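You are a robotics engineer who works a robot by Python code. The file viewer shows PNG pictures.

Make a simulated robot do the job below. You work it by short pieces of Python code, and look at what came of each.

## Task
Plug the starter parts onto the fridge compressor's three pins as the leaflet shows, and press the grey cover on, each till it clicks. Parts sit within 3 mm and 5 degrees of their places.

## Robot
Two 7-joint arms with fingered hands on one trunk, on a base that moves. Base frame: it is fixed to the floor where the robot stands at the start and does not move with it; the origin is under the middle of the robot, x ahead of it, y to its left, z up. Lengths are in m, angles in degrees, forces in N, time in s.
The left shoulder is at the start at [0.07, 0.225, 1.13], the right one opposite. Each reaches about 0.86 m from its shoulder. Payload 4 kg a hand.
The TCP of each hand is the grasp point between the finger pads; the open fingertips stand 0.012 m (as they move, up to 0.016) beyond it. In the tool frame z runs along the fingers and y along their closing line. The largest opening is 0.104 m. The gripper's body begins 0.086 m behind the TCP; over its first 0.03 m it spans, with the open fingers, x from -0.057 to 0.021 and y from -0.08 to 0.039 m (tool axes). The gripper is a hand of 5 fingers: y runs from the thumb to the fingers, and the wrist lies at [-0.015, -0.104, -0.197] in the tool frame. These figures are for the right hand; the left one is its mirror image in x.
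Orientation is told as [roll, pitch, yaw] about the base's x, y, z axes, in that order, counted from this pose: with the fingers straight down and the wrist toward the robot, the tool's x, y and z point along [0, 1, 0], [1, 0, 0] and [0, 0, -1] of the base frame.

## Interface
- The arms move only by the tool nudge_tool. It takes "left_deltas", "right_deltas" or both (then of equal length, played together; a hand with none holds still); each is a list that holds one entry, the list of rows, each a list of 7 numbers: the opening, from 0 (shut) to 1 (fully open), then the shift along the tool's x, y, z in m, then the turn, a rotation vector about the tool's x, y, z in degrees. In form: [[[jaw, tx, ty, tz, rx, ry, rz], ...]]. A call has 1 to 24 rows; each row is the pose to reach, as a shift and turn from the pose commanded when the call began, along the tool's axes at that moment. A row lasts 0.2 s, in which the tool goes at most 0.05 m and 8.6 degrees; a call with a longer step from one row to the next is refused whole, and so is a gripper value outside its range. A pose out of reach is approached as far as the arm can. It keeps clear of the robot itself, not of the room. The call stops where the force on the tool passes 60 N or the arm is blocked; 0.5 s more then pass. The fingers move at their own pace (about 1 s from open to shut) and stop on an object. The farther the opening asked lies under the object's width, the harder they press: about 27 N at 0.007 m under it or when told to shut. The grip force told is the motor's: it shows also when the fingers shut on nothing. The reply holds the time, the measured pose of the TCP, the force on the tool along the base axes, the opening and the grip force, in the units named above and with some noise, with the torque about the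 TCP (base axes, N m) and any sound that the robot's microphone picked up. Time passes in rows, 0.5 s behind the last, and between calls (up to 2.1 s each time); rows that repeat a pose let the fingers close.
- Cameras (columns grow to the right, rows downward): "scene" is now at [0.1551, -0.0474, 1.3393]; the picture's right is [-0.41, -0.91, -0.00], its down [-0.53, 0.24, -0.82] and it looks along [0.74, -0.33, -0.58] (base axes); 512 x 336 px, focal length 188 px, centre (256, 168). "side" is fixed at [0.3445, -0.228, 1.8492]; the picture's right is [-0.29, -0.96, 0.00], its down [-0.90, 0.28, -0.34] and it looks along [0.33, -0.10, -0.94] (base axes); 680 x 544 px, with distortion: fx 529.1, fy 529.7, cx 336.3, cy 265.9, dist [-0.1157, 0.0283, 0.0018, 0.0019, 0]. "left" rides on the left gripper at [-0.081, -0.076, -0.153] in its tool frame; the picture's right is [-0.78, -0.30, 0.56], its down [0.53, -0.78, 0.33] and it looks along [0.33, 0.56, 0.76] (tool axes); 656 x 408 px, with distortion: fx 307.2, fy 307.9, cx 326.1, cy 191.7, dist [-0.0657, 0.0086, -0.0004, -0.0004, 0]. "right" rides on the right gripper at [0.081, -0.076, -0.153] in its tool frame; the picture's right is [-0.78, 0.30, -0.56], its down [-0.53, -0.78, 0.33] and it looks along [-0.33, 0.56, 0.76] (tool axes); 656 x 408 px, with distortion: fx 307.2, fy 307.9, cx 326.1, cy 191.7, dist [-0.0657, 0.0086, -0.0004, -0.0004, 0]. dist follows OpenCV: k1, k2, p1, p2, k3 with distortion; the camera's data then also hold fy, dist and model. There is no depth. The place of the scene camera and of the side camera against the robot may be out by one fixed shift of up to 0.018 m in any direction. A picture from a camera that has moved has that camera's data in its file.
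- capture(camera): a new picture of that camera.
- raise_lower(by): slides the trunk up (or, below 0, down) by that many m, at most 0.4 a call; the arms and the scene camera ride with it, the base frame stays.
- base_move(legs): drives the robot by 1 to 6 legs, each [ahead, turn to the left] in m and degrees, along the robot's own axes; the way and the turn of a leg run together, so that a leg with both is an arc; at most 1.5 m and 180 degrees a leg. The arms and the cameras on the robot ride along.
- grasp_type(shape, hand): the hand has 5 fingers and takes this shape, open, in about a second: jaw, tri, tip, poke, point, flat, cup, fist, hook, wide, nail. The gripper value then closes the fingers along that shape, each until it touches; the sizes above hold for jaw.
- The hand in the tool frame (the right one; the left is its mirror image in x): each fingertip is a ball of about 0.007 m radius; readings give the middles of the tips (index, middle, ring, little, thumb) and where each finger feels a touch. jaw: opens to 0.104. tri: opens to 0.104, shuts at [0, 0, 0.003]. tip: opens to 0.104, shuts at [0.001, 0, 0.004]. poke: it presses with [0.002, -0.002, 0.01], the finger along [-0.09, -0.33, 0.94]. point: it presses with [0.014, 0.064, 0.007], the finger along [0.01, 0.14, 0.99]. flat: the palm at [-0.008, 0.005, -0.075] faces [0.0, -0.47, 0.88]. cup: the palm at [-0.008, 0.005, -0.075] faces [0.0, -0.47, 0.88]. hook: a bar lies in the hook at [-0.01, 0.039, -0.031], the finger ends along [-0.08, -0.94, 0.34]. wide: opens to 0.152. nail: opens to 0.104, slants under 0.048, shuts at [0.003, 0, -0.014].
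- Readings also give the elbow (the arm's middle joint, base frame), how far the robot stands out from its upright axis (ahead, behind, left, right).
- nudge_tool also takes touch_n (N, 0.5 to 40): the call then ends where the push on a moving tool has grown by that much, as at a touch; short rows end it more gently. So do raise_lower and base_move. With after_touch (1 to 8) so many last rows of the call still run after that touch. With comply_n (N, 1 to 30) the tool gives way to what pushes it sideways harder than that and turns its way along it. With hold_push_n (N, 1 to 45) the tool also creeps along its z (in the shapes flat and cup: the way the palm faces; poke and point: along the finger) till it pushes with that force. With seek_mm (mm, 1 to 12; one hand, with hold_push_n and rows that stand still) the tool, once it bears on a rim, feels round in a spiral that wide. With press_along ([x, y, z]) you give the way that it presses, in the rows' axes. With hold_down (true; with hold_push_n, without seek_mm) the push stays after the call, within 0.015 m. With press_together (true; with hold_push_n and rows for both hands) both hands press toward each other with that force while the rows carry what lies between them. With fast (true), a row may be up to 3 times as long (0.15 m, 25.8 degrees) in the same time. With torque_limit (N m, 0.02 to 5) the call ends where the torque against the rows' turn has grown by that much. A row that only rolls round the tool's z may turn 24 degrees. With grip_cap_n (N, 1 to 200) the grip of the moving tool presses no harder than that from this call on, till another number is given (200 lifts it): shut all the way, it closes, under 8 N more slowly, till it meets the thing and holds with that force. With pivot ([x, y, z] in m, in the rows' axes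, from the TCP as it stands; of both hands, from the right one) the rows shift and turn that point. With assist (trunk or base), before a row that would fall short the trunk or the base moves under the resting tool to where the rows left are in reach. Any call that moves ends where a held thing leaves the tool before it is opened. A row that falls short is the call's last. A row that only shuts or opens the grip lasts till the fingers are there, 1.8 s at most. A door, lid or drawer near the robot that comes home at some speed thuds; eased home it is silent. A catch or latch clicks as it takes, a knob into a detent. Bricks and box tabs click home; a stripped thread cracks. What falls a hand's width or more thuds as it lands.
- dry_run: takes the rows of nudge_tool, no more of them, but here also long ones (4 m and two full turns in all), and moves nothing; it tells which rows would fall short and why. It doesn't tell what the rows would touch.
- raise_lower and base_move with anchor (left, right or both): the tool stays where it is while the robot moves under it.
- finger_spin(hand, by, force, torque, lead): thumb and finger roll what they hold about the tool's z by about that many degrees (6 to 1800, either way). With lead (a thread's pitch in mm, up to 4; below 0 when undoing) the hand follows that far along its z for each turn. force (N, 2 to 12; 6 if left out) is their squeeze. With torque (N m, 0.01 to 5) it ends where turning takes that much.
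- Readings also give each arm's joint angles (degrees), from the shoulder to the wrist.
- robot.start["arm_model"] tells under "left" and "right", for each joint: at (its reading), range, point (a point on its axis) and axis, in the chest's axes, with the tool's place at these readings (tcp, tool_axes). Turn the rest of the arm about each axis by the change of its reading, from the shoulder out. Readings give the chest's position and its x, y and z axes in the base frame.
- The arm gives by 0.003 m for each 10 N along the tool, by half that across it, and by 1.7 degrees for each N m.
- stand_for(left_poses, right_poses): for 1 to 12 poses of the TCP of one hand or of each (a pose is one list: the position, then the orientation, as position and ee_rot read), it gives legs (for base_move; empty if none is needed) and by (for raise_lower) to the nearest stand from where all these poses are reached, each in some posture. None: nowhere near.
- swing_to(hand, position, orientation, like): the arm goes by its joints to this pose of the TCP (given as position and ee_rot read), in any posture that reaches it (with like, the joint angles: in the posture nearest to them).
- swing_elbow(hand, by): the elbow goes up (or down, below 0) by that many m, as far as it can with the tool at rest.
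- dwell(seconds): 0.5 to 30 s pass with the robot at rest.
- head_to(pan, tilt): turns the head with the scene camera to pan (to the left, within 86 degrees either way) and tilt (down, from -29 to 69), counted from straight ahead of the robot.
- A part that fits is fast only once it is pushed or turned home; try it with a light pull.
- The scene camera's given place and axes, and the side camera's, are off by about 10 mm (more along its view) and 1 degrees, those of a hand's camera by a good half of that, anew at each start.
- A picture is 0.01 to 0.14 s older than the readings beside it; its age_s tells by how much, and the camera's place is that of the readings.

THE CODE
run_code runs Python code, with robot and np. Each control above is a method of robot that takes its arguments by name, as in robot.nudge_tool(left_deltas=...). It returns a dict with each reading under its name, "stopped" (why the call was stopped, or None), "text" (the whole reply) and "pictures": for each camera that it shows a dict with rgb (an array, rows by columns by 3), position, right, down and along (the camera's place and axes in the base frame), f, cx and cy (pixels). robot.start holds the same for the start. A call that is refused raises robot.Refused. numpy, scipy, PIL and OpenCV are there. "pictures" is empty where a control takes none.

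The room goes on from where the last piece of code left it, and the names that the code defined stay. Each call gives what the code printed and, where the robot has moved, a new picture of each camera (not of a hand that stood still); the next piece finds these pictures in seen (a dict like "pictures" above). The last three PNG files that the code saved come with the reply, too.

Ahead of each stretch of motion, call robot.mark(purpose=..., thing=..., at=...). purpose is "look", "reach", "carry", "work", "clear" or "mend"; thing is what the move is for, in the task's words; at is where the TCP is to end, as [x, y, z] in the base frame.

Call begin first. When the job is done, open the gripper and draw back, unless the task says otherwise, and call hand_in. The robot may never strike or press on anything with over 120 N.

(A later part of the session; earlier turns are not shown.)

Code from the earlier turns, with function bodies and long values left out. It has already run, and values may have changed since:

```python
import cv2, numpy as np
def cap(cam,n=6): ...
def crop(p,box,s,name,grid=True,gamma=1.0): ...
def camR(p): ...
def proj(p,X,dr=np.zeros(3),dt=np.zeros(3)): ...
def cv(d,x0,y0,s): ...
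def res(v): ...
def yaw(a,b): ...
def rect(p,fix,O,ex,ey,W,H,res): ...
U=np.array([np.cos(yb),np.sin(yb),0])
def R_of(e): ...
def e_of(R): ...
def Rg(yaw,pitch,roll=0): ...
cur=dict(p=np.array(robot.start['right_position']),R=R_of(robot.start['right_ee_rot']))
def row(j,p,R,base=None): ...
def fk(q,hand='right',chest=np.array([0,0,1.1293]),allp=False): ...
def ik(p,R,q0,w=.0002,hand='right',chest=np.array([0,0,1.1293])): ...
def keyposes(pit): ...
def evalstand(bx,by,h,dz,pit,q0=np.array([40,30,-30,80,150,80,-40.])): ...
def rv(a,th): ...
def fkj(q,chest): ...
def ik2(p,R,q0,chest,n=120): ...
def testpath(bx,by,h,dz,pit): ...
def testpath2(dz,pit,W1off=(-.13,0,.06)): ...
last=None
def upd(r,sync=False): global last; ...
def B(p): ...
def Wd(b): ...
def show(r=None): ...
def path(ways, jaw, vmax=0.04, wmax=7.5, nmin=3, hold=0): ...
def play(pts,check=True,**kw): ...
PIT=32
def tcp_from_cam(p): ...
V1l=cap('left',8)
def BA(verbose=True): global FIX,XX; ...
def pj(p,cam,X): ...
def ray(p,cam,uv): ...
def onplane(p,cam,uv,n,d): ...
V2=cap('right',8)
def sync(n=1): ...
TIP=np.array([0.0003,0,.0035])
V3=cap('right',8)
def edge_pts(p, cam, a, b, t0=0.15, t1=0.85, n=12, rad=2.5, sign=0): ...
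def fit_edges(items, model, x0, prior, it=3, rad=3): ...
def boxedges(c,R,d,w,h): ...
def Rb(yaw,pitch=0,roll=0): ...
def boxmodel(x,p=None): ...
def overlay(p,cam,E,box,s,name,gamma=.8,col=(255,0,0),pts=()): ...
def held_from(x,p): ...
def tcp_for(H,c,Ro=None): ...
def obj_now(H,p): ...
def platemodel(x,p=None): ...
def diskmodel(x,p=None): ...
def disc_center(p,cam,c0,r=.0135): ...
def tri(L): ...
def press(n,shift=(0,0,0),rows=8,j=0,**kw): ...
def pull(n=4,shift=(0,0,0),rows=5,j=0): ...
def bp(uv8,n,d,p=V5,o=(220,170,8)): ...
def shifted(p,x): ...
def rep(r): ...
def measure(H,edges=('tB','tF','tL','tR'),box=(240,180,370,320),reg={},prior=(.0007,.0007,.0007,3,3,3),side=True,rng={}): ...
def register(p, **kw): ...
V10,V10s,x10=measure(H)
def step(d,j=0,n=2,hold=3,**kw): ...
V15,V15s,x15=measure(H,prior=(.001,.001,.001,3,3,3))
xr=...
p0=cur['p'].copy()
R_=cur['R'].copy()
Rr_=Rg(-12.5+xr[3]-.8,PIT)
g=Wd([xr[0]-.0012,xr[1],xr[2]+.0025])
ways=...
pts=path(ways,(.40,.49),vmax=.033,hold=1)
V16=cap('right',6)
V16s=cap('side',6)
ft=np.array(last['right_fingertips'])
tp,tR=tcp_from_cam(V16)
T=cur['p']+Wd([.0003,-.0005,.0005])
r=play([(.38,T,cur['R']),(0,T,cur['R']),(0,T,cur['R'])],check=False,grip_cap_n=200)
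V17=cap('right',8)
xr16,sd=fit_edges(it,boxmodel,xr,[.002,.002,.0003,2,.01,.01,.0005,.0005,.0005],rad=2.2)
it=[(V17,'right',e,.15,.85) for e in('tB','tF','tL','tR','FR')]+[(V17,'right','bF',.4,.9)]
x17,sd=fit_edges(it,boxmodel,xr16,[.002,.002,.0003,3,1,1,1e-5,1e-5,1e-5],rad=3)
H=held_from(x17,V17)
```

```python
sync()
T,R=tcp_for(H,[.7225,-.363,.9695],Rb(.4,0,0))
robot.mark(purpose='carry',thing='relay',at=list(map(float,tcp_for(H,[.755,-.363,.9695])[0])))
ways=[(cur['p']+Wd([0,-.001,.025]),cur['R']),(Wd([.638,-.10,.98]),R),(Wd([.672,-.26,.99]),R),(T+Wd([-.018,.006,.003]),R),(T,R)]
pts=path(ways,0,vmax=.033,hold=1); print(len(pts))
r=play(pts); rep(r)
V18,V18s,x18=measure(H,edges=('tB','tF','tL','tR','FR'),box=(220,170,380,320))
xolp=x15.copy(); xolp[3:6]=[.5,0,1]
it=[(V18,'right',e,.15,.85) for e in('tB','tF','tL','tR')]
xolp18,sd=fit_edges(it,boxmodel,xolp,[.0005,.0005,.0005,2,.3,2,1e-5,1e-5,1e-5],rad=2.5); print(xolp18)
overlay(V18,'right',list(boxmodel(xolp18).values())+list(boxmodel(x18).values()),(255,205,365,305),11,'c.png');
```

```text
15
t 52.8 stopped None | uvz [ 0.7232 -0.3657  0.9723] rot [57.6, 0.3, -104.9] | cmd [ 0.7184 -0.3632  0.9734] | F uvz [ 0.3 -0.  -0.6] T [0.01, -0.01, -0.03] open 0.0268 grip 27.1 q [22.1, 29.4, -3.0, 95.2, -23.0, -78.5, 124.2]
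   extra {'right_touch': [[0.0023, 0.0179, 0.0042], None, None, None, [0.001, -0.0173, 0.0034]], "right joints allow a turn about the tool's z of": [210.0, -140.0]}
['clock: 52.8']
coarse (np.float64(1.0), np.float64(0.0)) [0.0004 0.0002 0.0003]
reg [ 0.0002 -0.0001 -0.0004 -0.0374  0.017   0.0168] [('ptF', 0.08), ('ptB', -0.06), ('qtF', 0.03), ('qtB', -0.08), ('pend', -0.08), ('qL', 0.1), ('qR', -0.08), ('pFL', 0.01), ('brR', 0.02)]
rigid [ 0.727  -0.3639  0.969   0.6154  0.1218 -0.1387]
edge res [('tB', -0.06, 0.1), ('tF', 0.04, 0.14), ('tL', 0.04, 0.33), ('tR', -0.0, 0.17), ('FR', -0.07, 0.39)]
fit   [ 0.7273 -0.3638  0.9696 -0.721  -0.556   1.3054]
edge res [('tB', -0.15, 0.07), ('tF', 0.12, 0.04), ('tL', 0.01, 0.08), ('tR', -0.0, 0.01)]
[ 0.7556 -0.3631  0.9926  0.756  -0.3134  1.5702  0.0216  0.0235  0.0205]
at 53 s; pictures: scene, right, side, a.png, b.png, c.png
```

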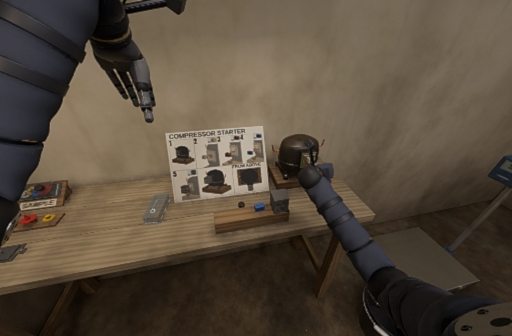

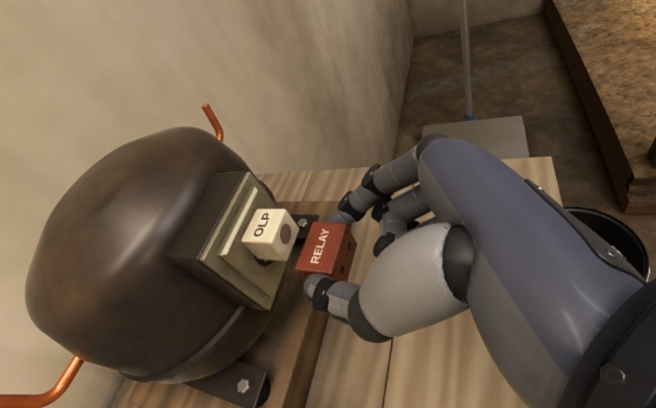

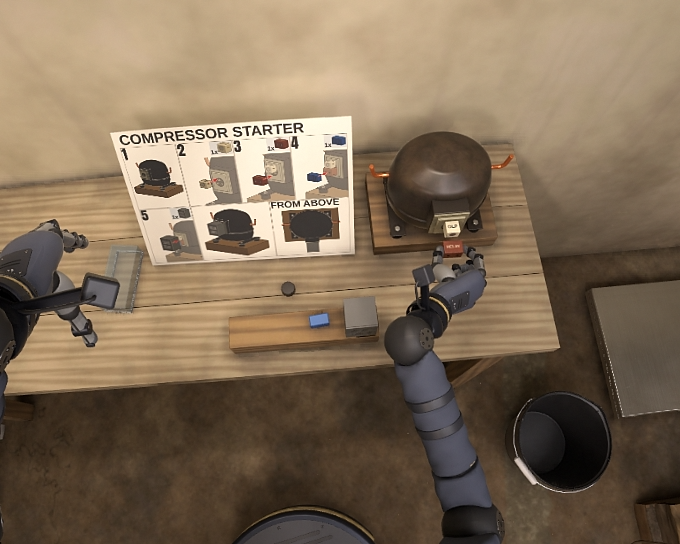

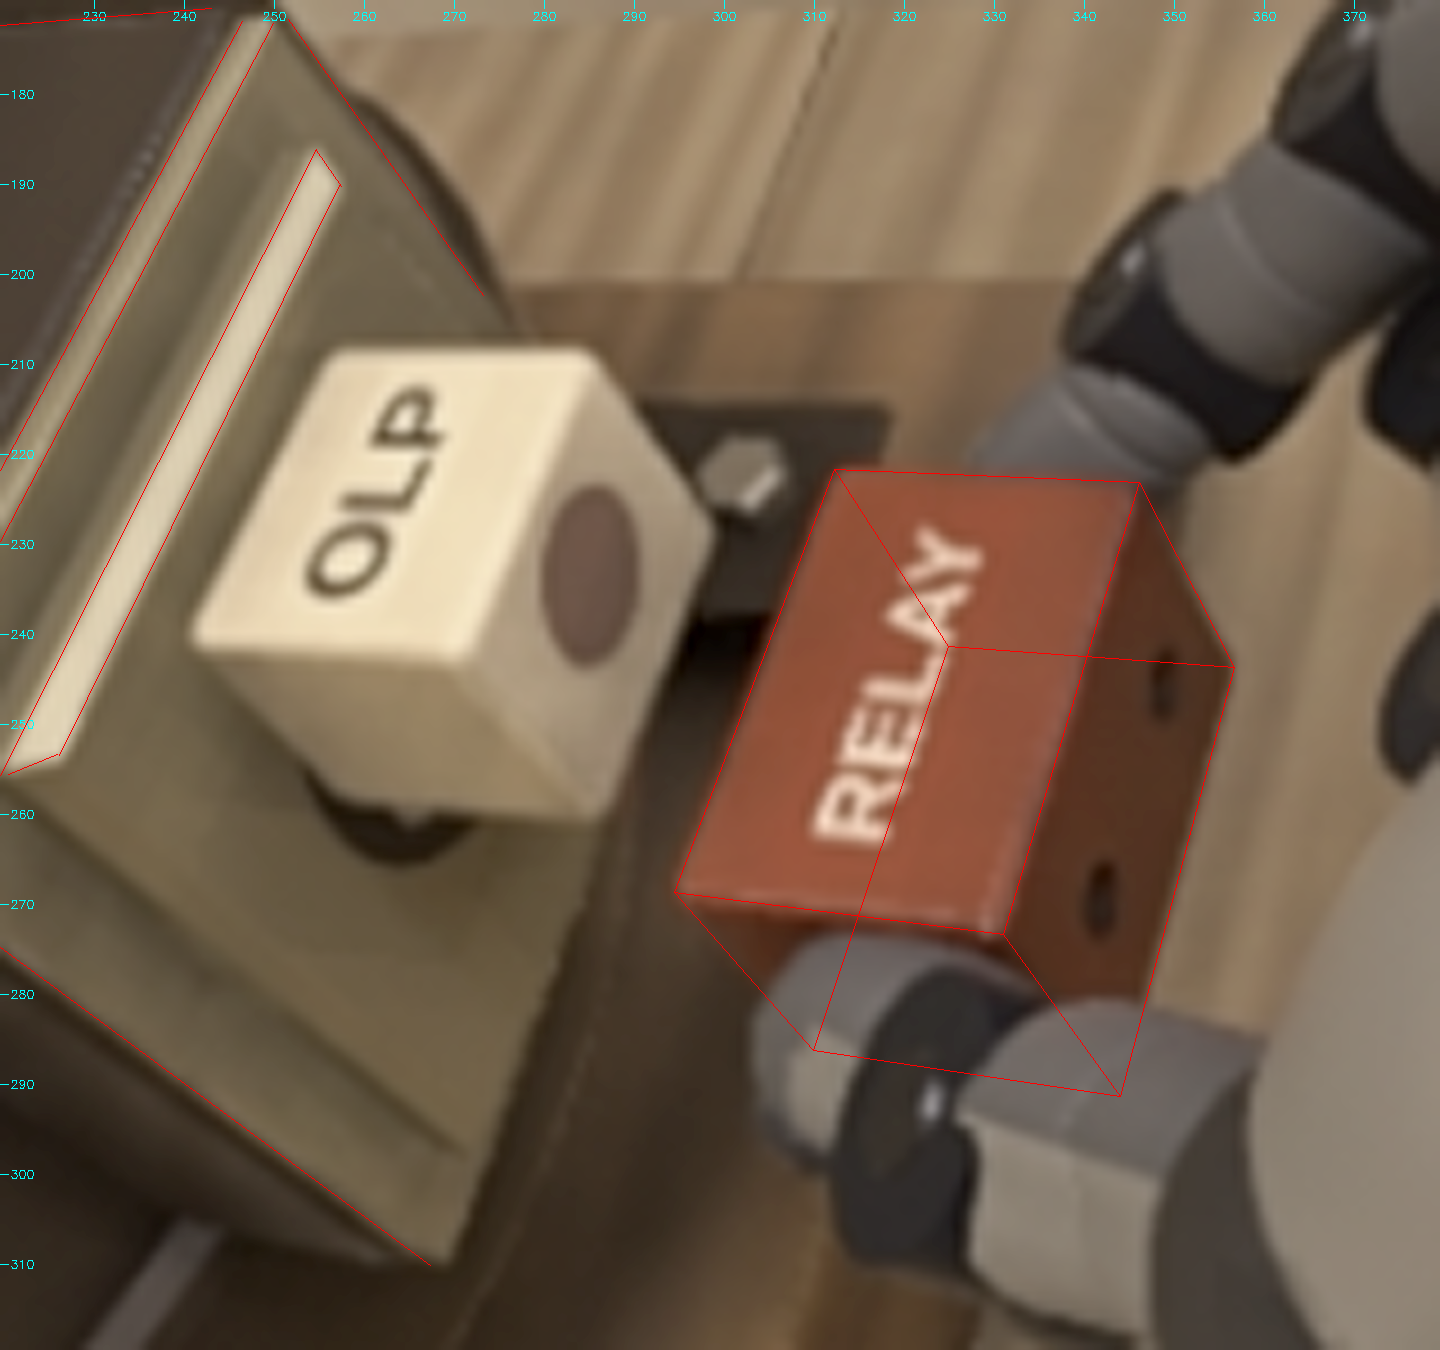

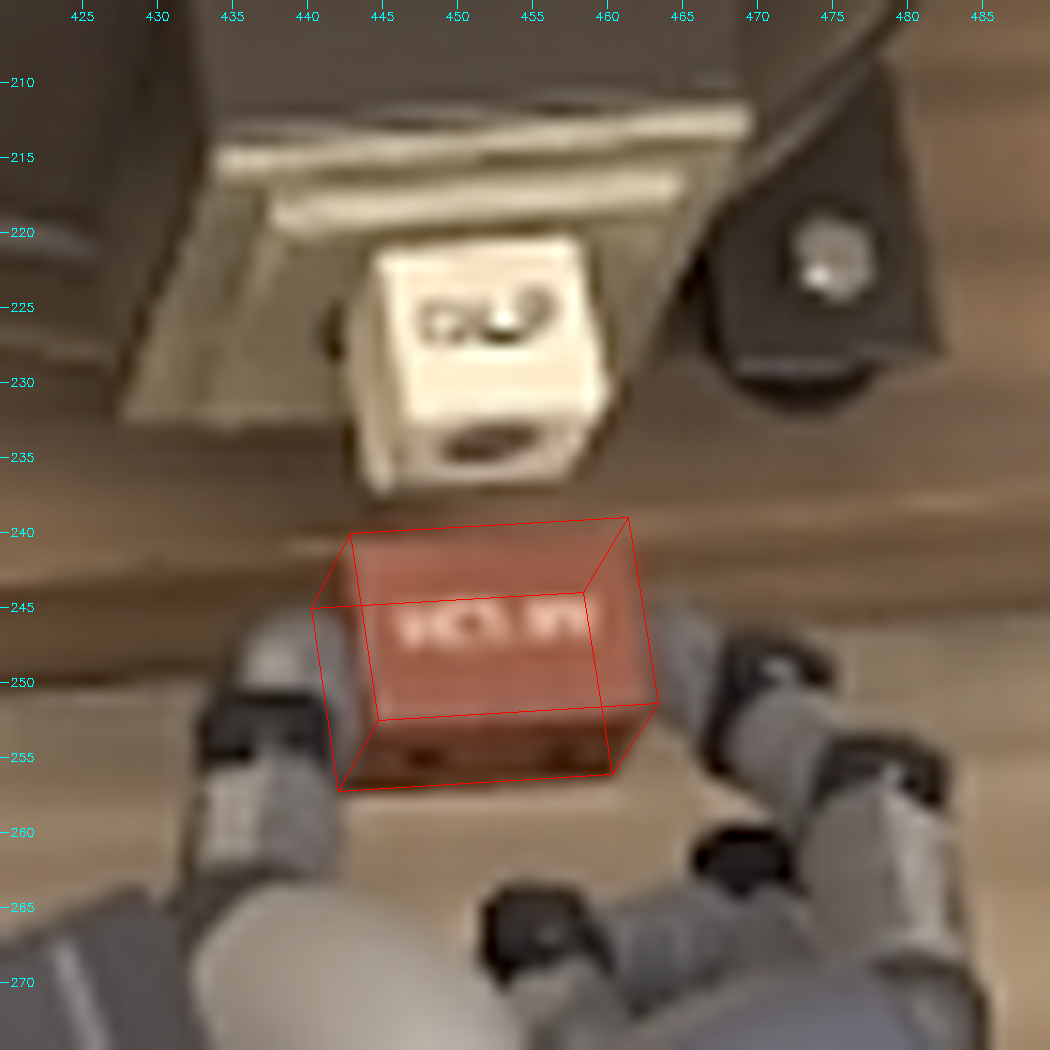

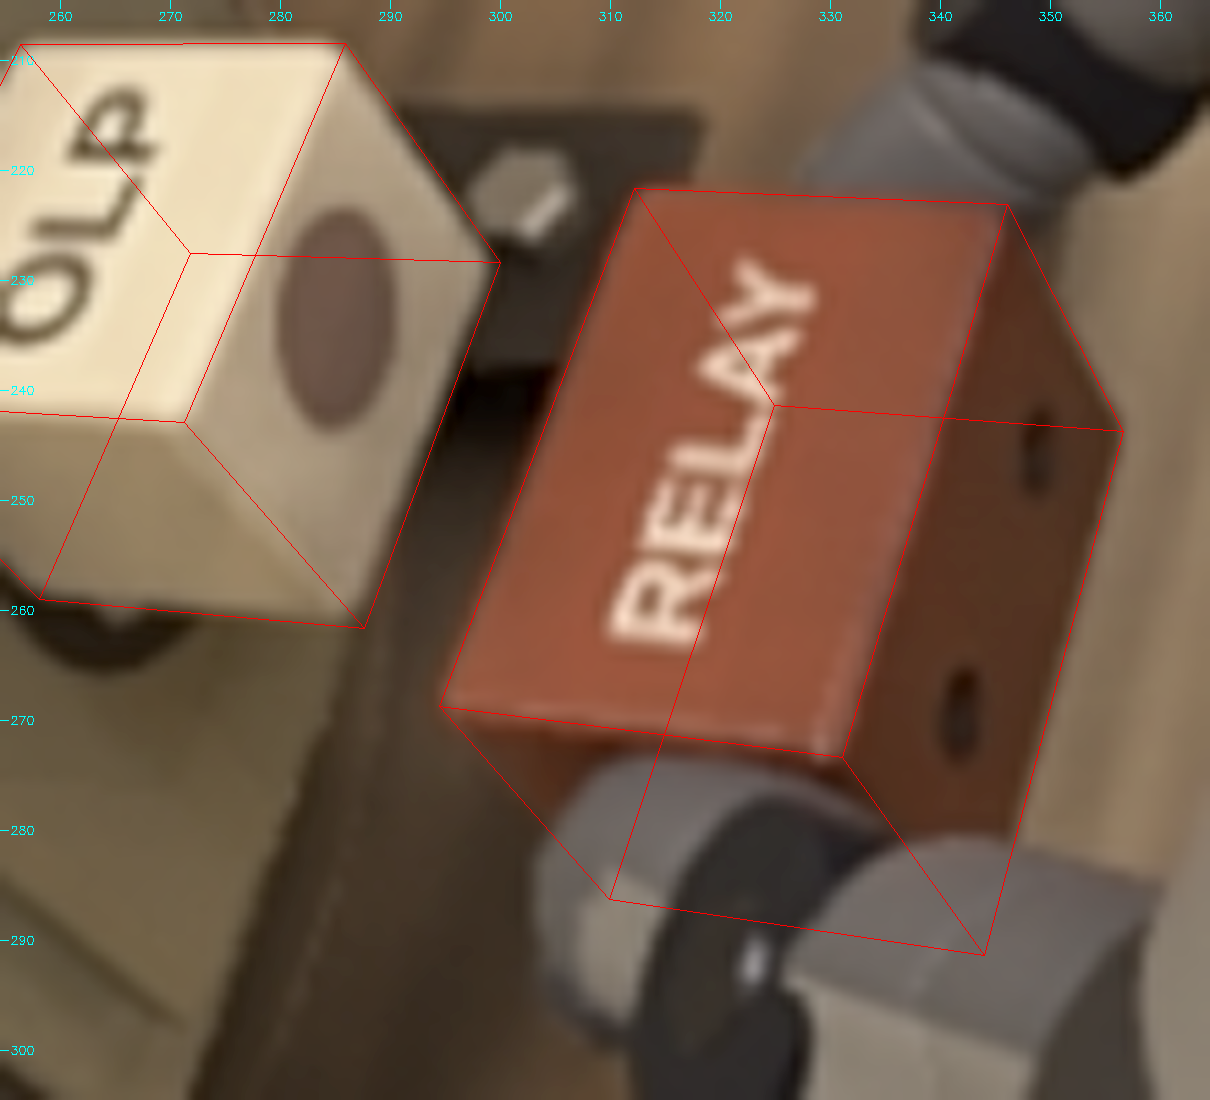

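```python
H=held_from(x18,V18); cur['p'],cur['R']=tcp_from_cam(V18)
p0=cur['p'].copy(); R_=cur['R'].copy()
robot.mark(purpose='work',thing='relay onto the two lower pins',at=list(map(float,p0+Wd([.0275,.0007,0]))))
ds=[3,6,9.5,13,16,18.5,20.5,22.5,24.5,26.5]
r=play([(0,p0+Wd([d*.001,min(1,d/6)*.0008,0]),R_) for d in ds],check=False,touch_n=5); rep(r); print(r.get('right_touch'))
V19,V19s,x19=measure(H,edges=('tF','tL','FR','tR'),rng={'tR':(.6,.9),'tL':(.1,.9)},box=(240,170,380,320))
```

```text
t 55.1 stopped None | uvz [ 0.7475 -0.3646  0.9722] rot [57.6, 0.2, -104.9] | cmd [ 0.7494 -0.3633  0.9729] | F uvz [-0.   0.1 -0.2] T [-0.01, 0.01, 0.0] open 0.0268 grip 26.9 q [26.6, 28.8, -4.9, 88.8, -23.4, -76.2, 124.9]
   extra {'right_touch': [[0.0009, 0.0168, 0.0039], None, None, None, [0.0015, -0.0174, 0.0035]], "right joints allow a turn about the tool's z of": [210.0, -110.0]}
['clock: 55.1']
[[0.0009, 0.0168, 0.0039], None, None, None, [0.0015, -0.0174, 0.0035]]
coarse (np.float64(3.5), np.float64(-2.5)) [0.0015 0.0017 0.0001]
reg [ 0.0001 -0.0002 -0.0005 -0.065  -0.0308  0.0035] [('ptF', -0.07), ('ptB', -0.09), ('qtF', -0.02), ('qtB', 0.14), ('pend', -0.1), ('qL', 0.01), ('qR', -0.14), ('pFL', 0.01), ('brR', 0.04)]
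rigid [ 0.7527 -0.3626  0.9688 -0.8991 -0.4473  1.1979]
edge res [('tF', 0.02, 0.16), ('tL', 0.04, 0.22), ('FR', -0.03, 0.31), ('tR', -0.02, 0.48)]
fit   [ 0.7527 -0.3625  0.969  -0.6264 -1.3158  1.8398]
at 55 s; pictures: scene, right, side, a.png, b.png
```

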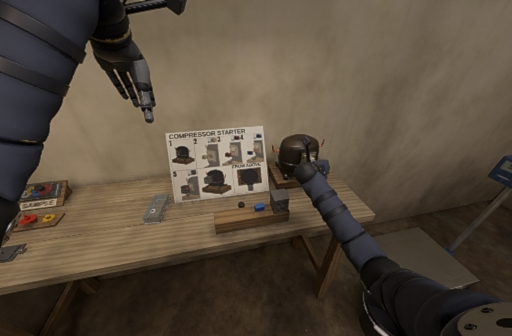

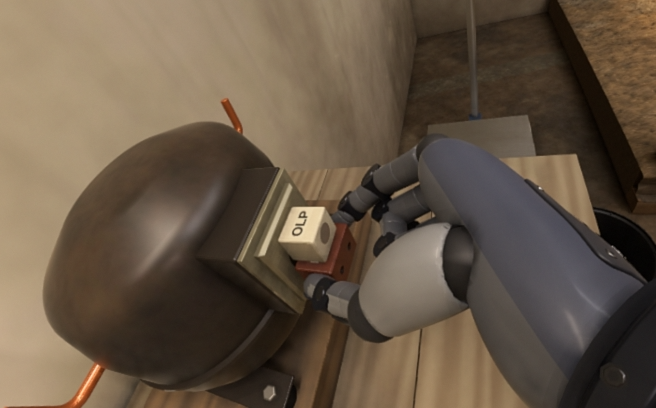

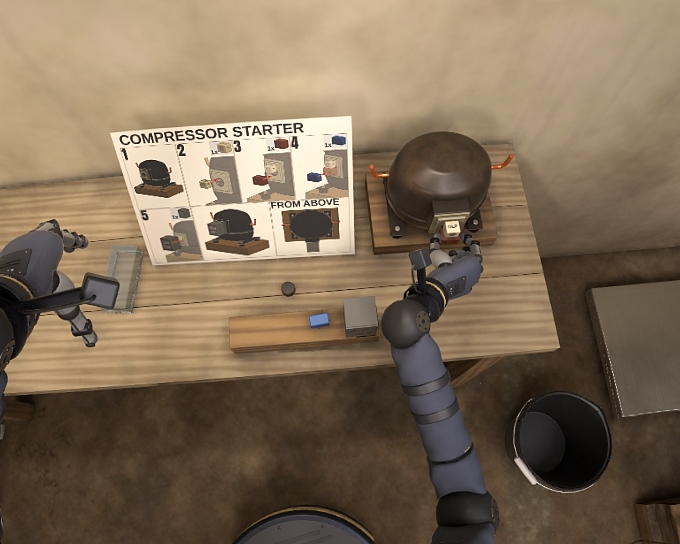

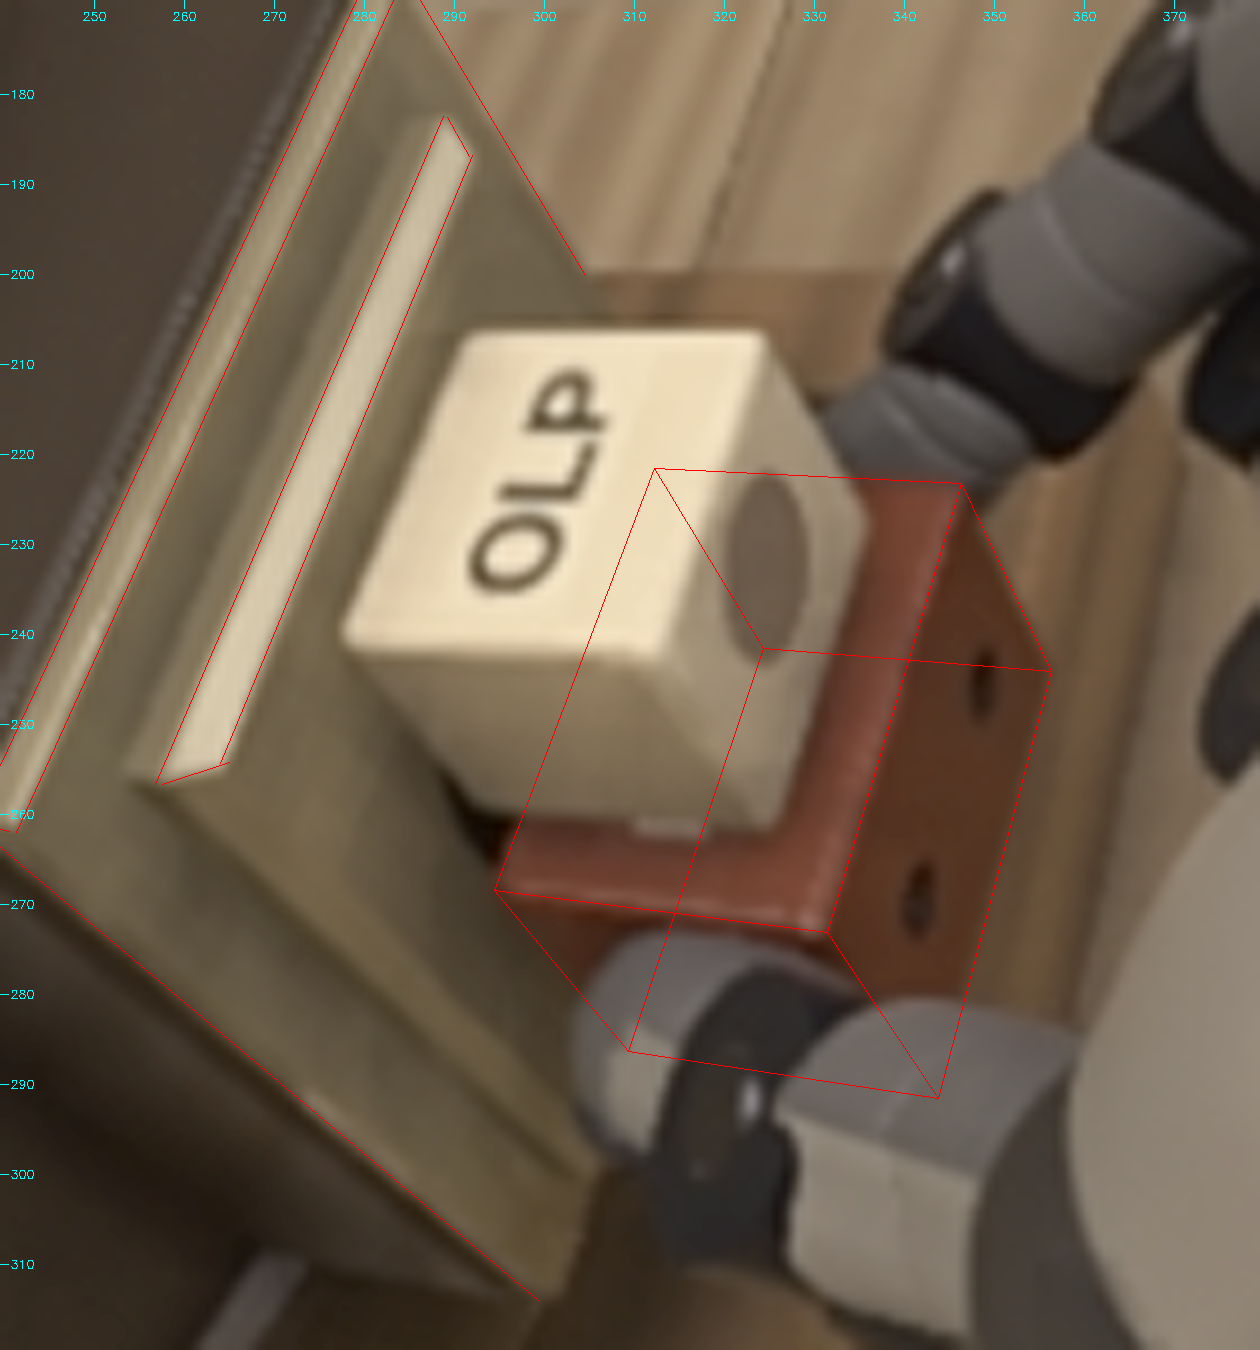

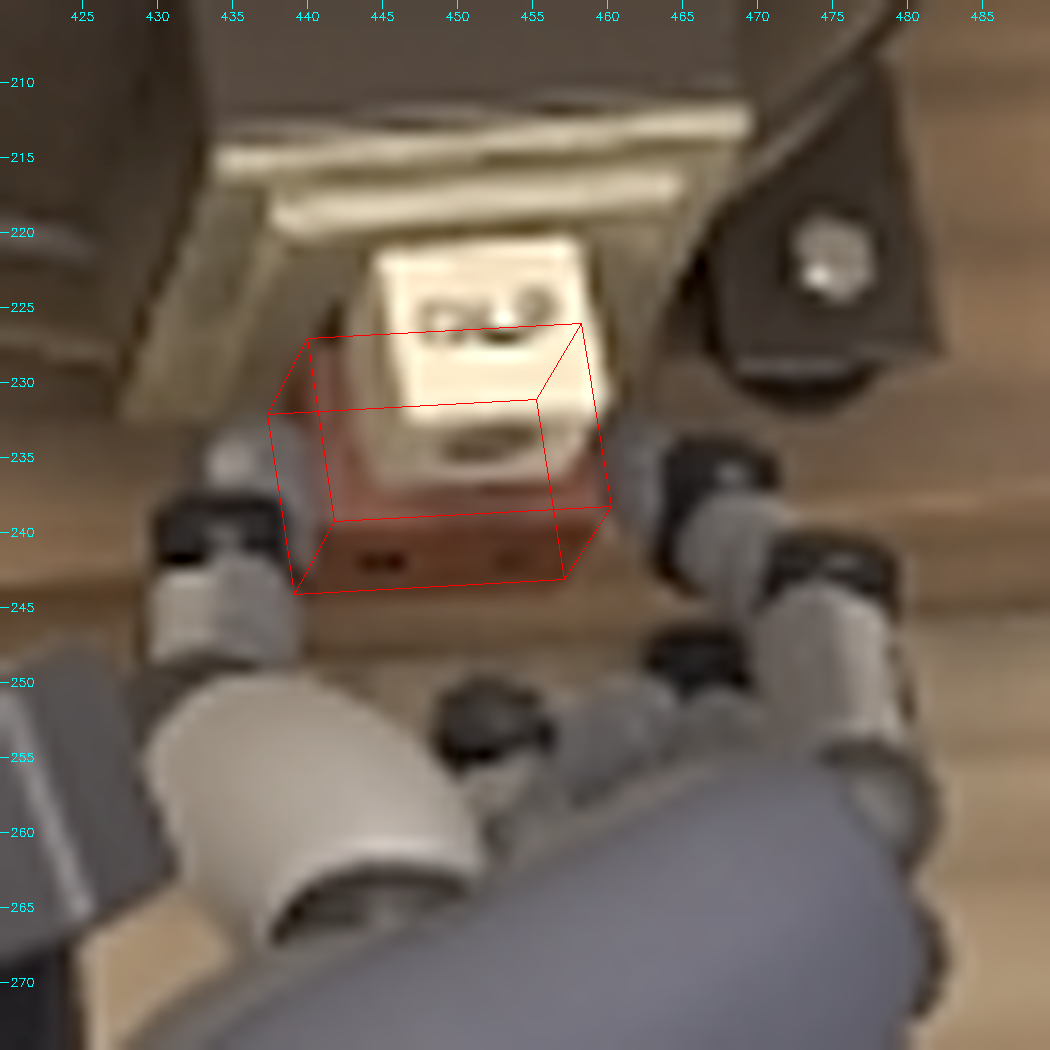

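```python
r=press(26,rows=10); print(r.get('right_touch'))
V20,V20s,x20=measure(H,edges=('tF','tL','FR'),rng={'tL':(.1,.9)},box=(240,170,380,320),prior=(.0015,.001,.001,2,2,2))
```

```text
t 57.3 stopped None | uvz [ 0.7565 -0.3642  0.976 ] rot [57.4, 0.7, -105.3] | cmd [ 0.7565 -0.3642  0.976 ] | F uvz [-23.5   1.3   0.7] T [0.26, -0.01, 0.0] open 0.0264 grip 27.5 q [29.1, 28.0, -5.2, 85.5, -23.6, -75.5, 124.6]
   extra {'left_mean force': [0.01, 0.08, 0.09], 'right_mean force': [-16.44, 4.96, 0.51], 'right_touch': [[0.0005, 0.0169, 0.003], None, None, None, [-0.004, -0.017, 0.0019]], "right joints allow a turn about the tool's z of": [200.0, -100.0], 'heard': 'snap'}
['clock: 57.3', 'heard: snap']
[[0.0005, 0.0169, 0.003], None, None, None, [-0.004, -0.017, 0.0019]]
coarse (np.float64(3.5), np.float64(-1.0)) [0.0016 0.001  0.0005]
reg [-0.0012  0.0007  0.0009 -0.1562 -0.0539 -0.033 ] [('ptF', -0.18), ('ptB', -0.11), ('qtF', 0.01), ('qtB', 0.24), ('pend', -0.19), ('qL', -0.06), ('qR', -0.22), ('pFL', 0.04), ('brR', 0.18)]
rigid [ 0.7606 -0.3624  0.9719 -1.1193 -0.2913  1.585 ]
edge res [('tF', -0.06, 0.66), ('tL', 0.02, 0.37), ('FR', 0.04, 0.91)]
fit   [ 0.7602 -0.3601  0.9713  0.2893 -1.6749  6.4099]
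at 57 s; pictures: scene, right, left, side, a.png, b.png
```

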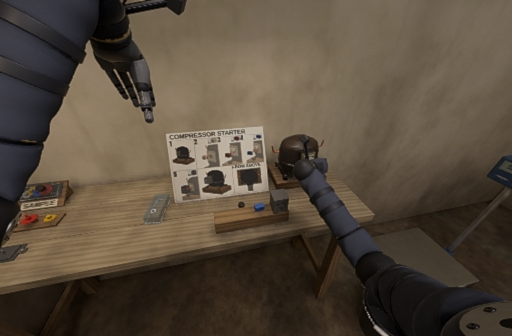

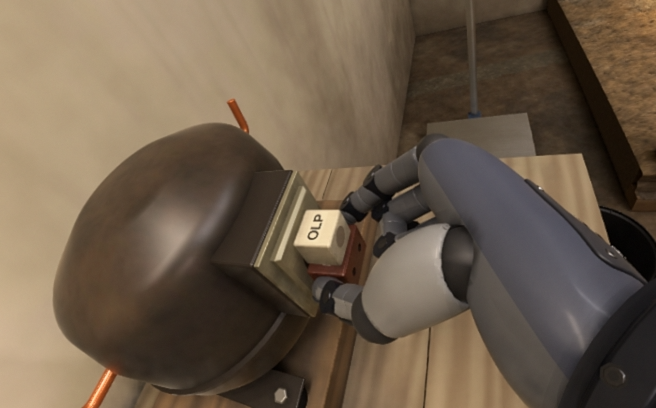

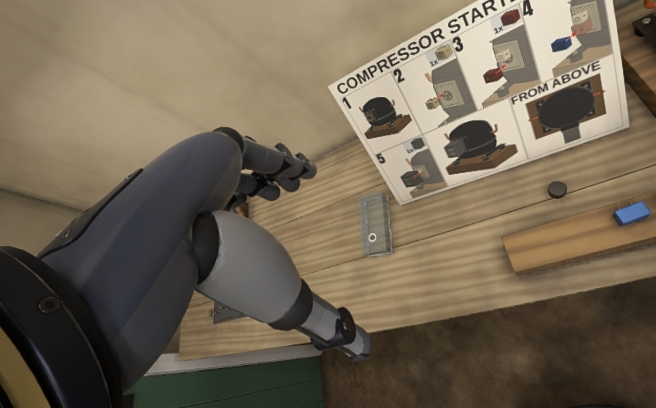

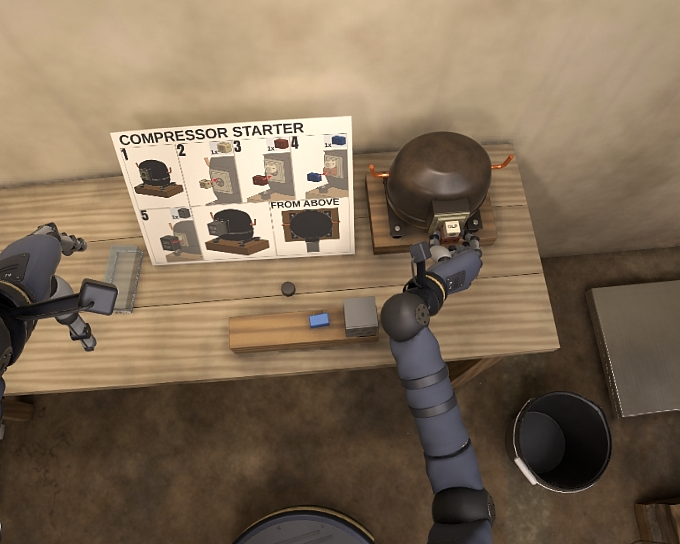

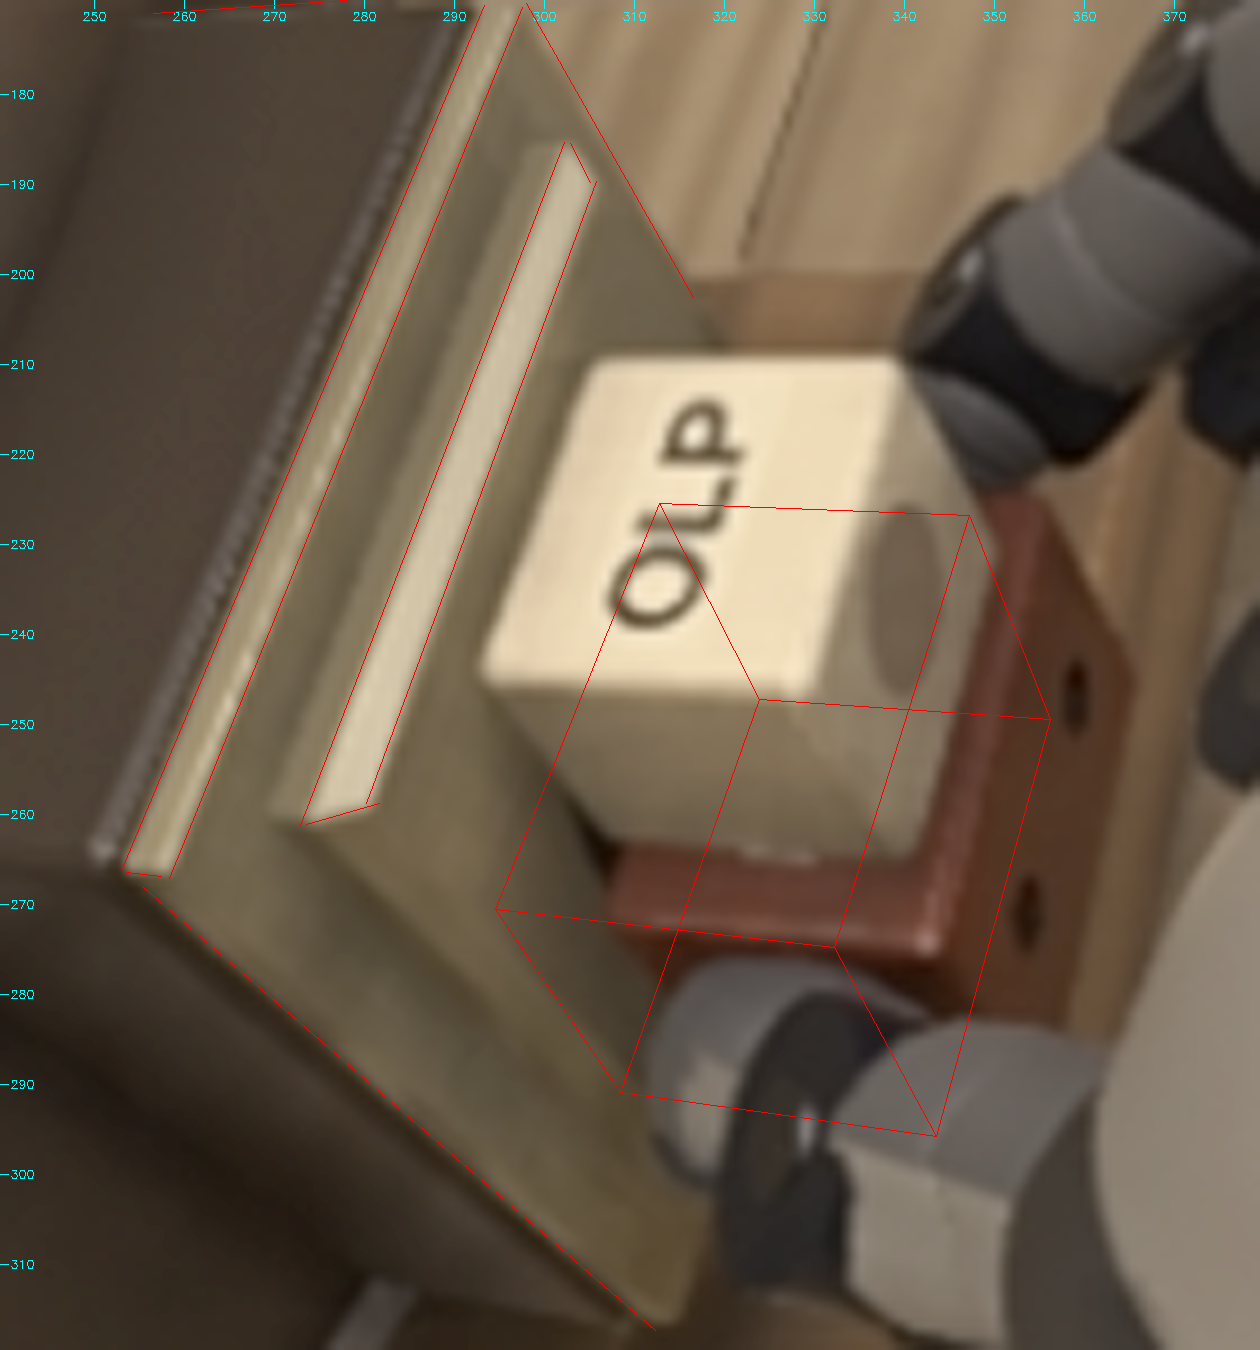

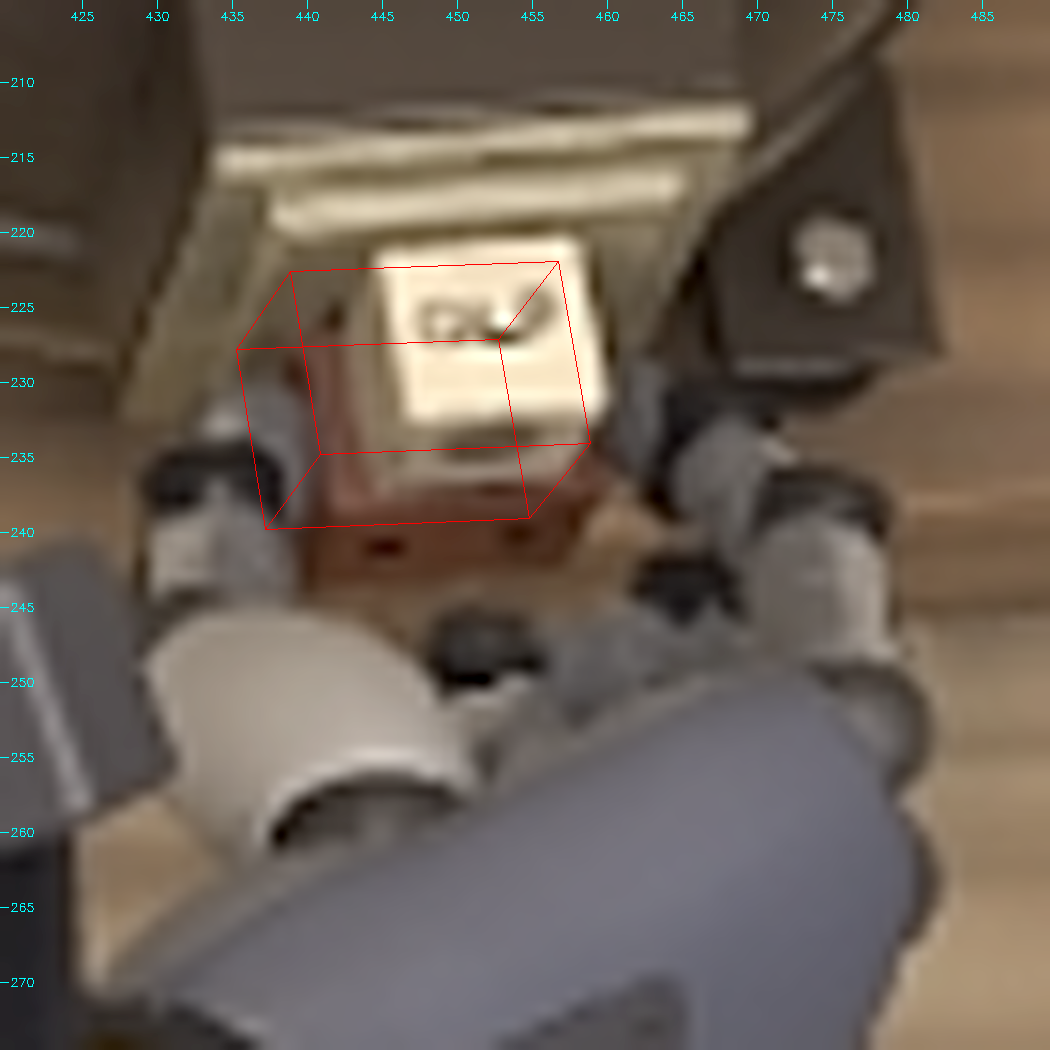

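```python
def check(target=4.,k=1.7):
    F0=B(last['right_wrist_force'])
    r,F=step([-(-F0[0]-8)/1.75*.001,0,0],n=4,hold=2)
    if r.get('heard'): return r
    r,F=step([-(-F[0]+1.)/k*.001,np.clip(F[1],-2,2)*.0002,np.clip(F[2],-2,2)*.0002],n=5,hold=3,grip_cap_n=8)
    if r.get('heard'): return r
    if F[0]<target-1.2: r,F=step([-(target-F[0])/(k+.1)*.001,0,0],n=2,hold=3)
    return r
robot.mark(purpose='work',thing='relay, light pull to check',at=list(map(float,cur['p']-U*.004)))
r=check(); print(r.get('right_touch'),r['right_torque'])
V21=cap('right',6); crop(V21,(240,170,380,320),9,'a.png',gamma=.8);
```

```text
t 58.4 stopped None | uvz [ 0.7547 -0.365   0.9735] rot [57.6, 0.7, -105.0] | cmd [ 0.7476 -0.3642  0.976 ] | F uvz [-8.7 -0.3  0.8] T [0.11, -0.02, -0.04] open 0.0265 grip 26.7 q [28.0, 28.2, -4.8, 87.0, -23.7, -75.7, 124.6]
   extra {'right_touch': [[0.0011, 0.017, 0.0045], None, None, None, [-0.0022, -0.0174, 0.0023]], "right joints allow a turn about the tool's z of": [200.0, -100.0]}
   mean F [-8.74 -0.3   0.8 ] heard None
t 60.1 stopped None | uvz [ 0.7532 -0.365   0.9741] rot [57.9, 0.7, -104.8] | cmd [ 0.7418 -0.3643  0.9762] | F uvz [ 0.2 -0.1  3.1] T [-0.01, 0.02, 0.06] open 0.0298 grip 8.1 q [27.5, 28.3, -4.5, 87.7, -23.6, -75.4, 124.6]
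   extra {'left_mean force': [0.24, 0.05, 0.11], 'right_mean force': [0.02, -0.37, 3.23], 'right_touch': [[0.0011, 0.0171, 0.0049], None, None, None, [-0.0017, -0.0175, 0.0024]], "right joints allow a turn about the tool's z of": [200.0, -130.0]}
   mean F [ 0.1  -0.36  3.23] heard None
t 61.0 stopped None | uvz [ 0.7526 -0.3658  0.9752] rot [57.9, 0.7, -104.9] | cmd [ 0.7397 -0.3643  0.9762] | F uvz [ 2.9 -1.7  3.7] T [0.08, 0.0, 0.04] open 0.0294 grip 8.5 q [27.2, 28.3, -4.4, 88.2, -23.7, -75.7, 124.6]
   extra {'left_mean force': [-0.01, -0.2, -0.21], 'right_mean force': [3.51, -2.05, 3.58], 'right_touch': [[0.0025, 0.0168, 0.0047], None, None, None, [-0.0025, -0.0173, 0.0025]], "right joints allow a turn about the tool's z of": [210.0, -110.0]}
   mean F [ 3.87 -1.24  3.58] heard None
[[0.0025, 0.0168, 0.0047], None, None, None, [-0.0025, -0.0173, 0.0025]] [0.08, 0.0, 0.04]
at 61 s; pictures: scene, right, left, side, a.png
```

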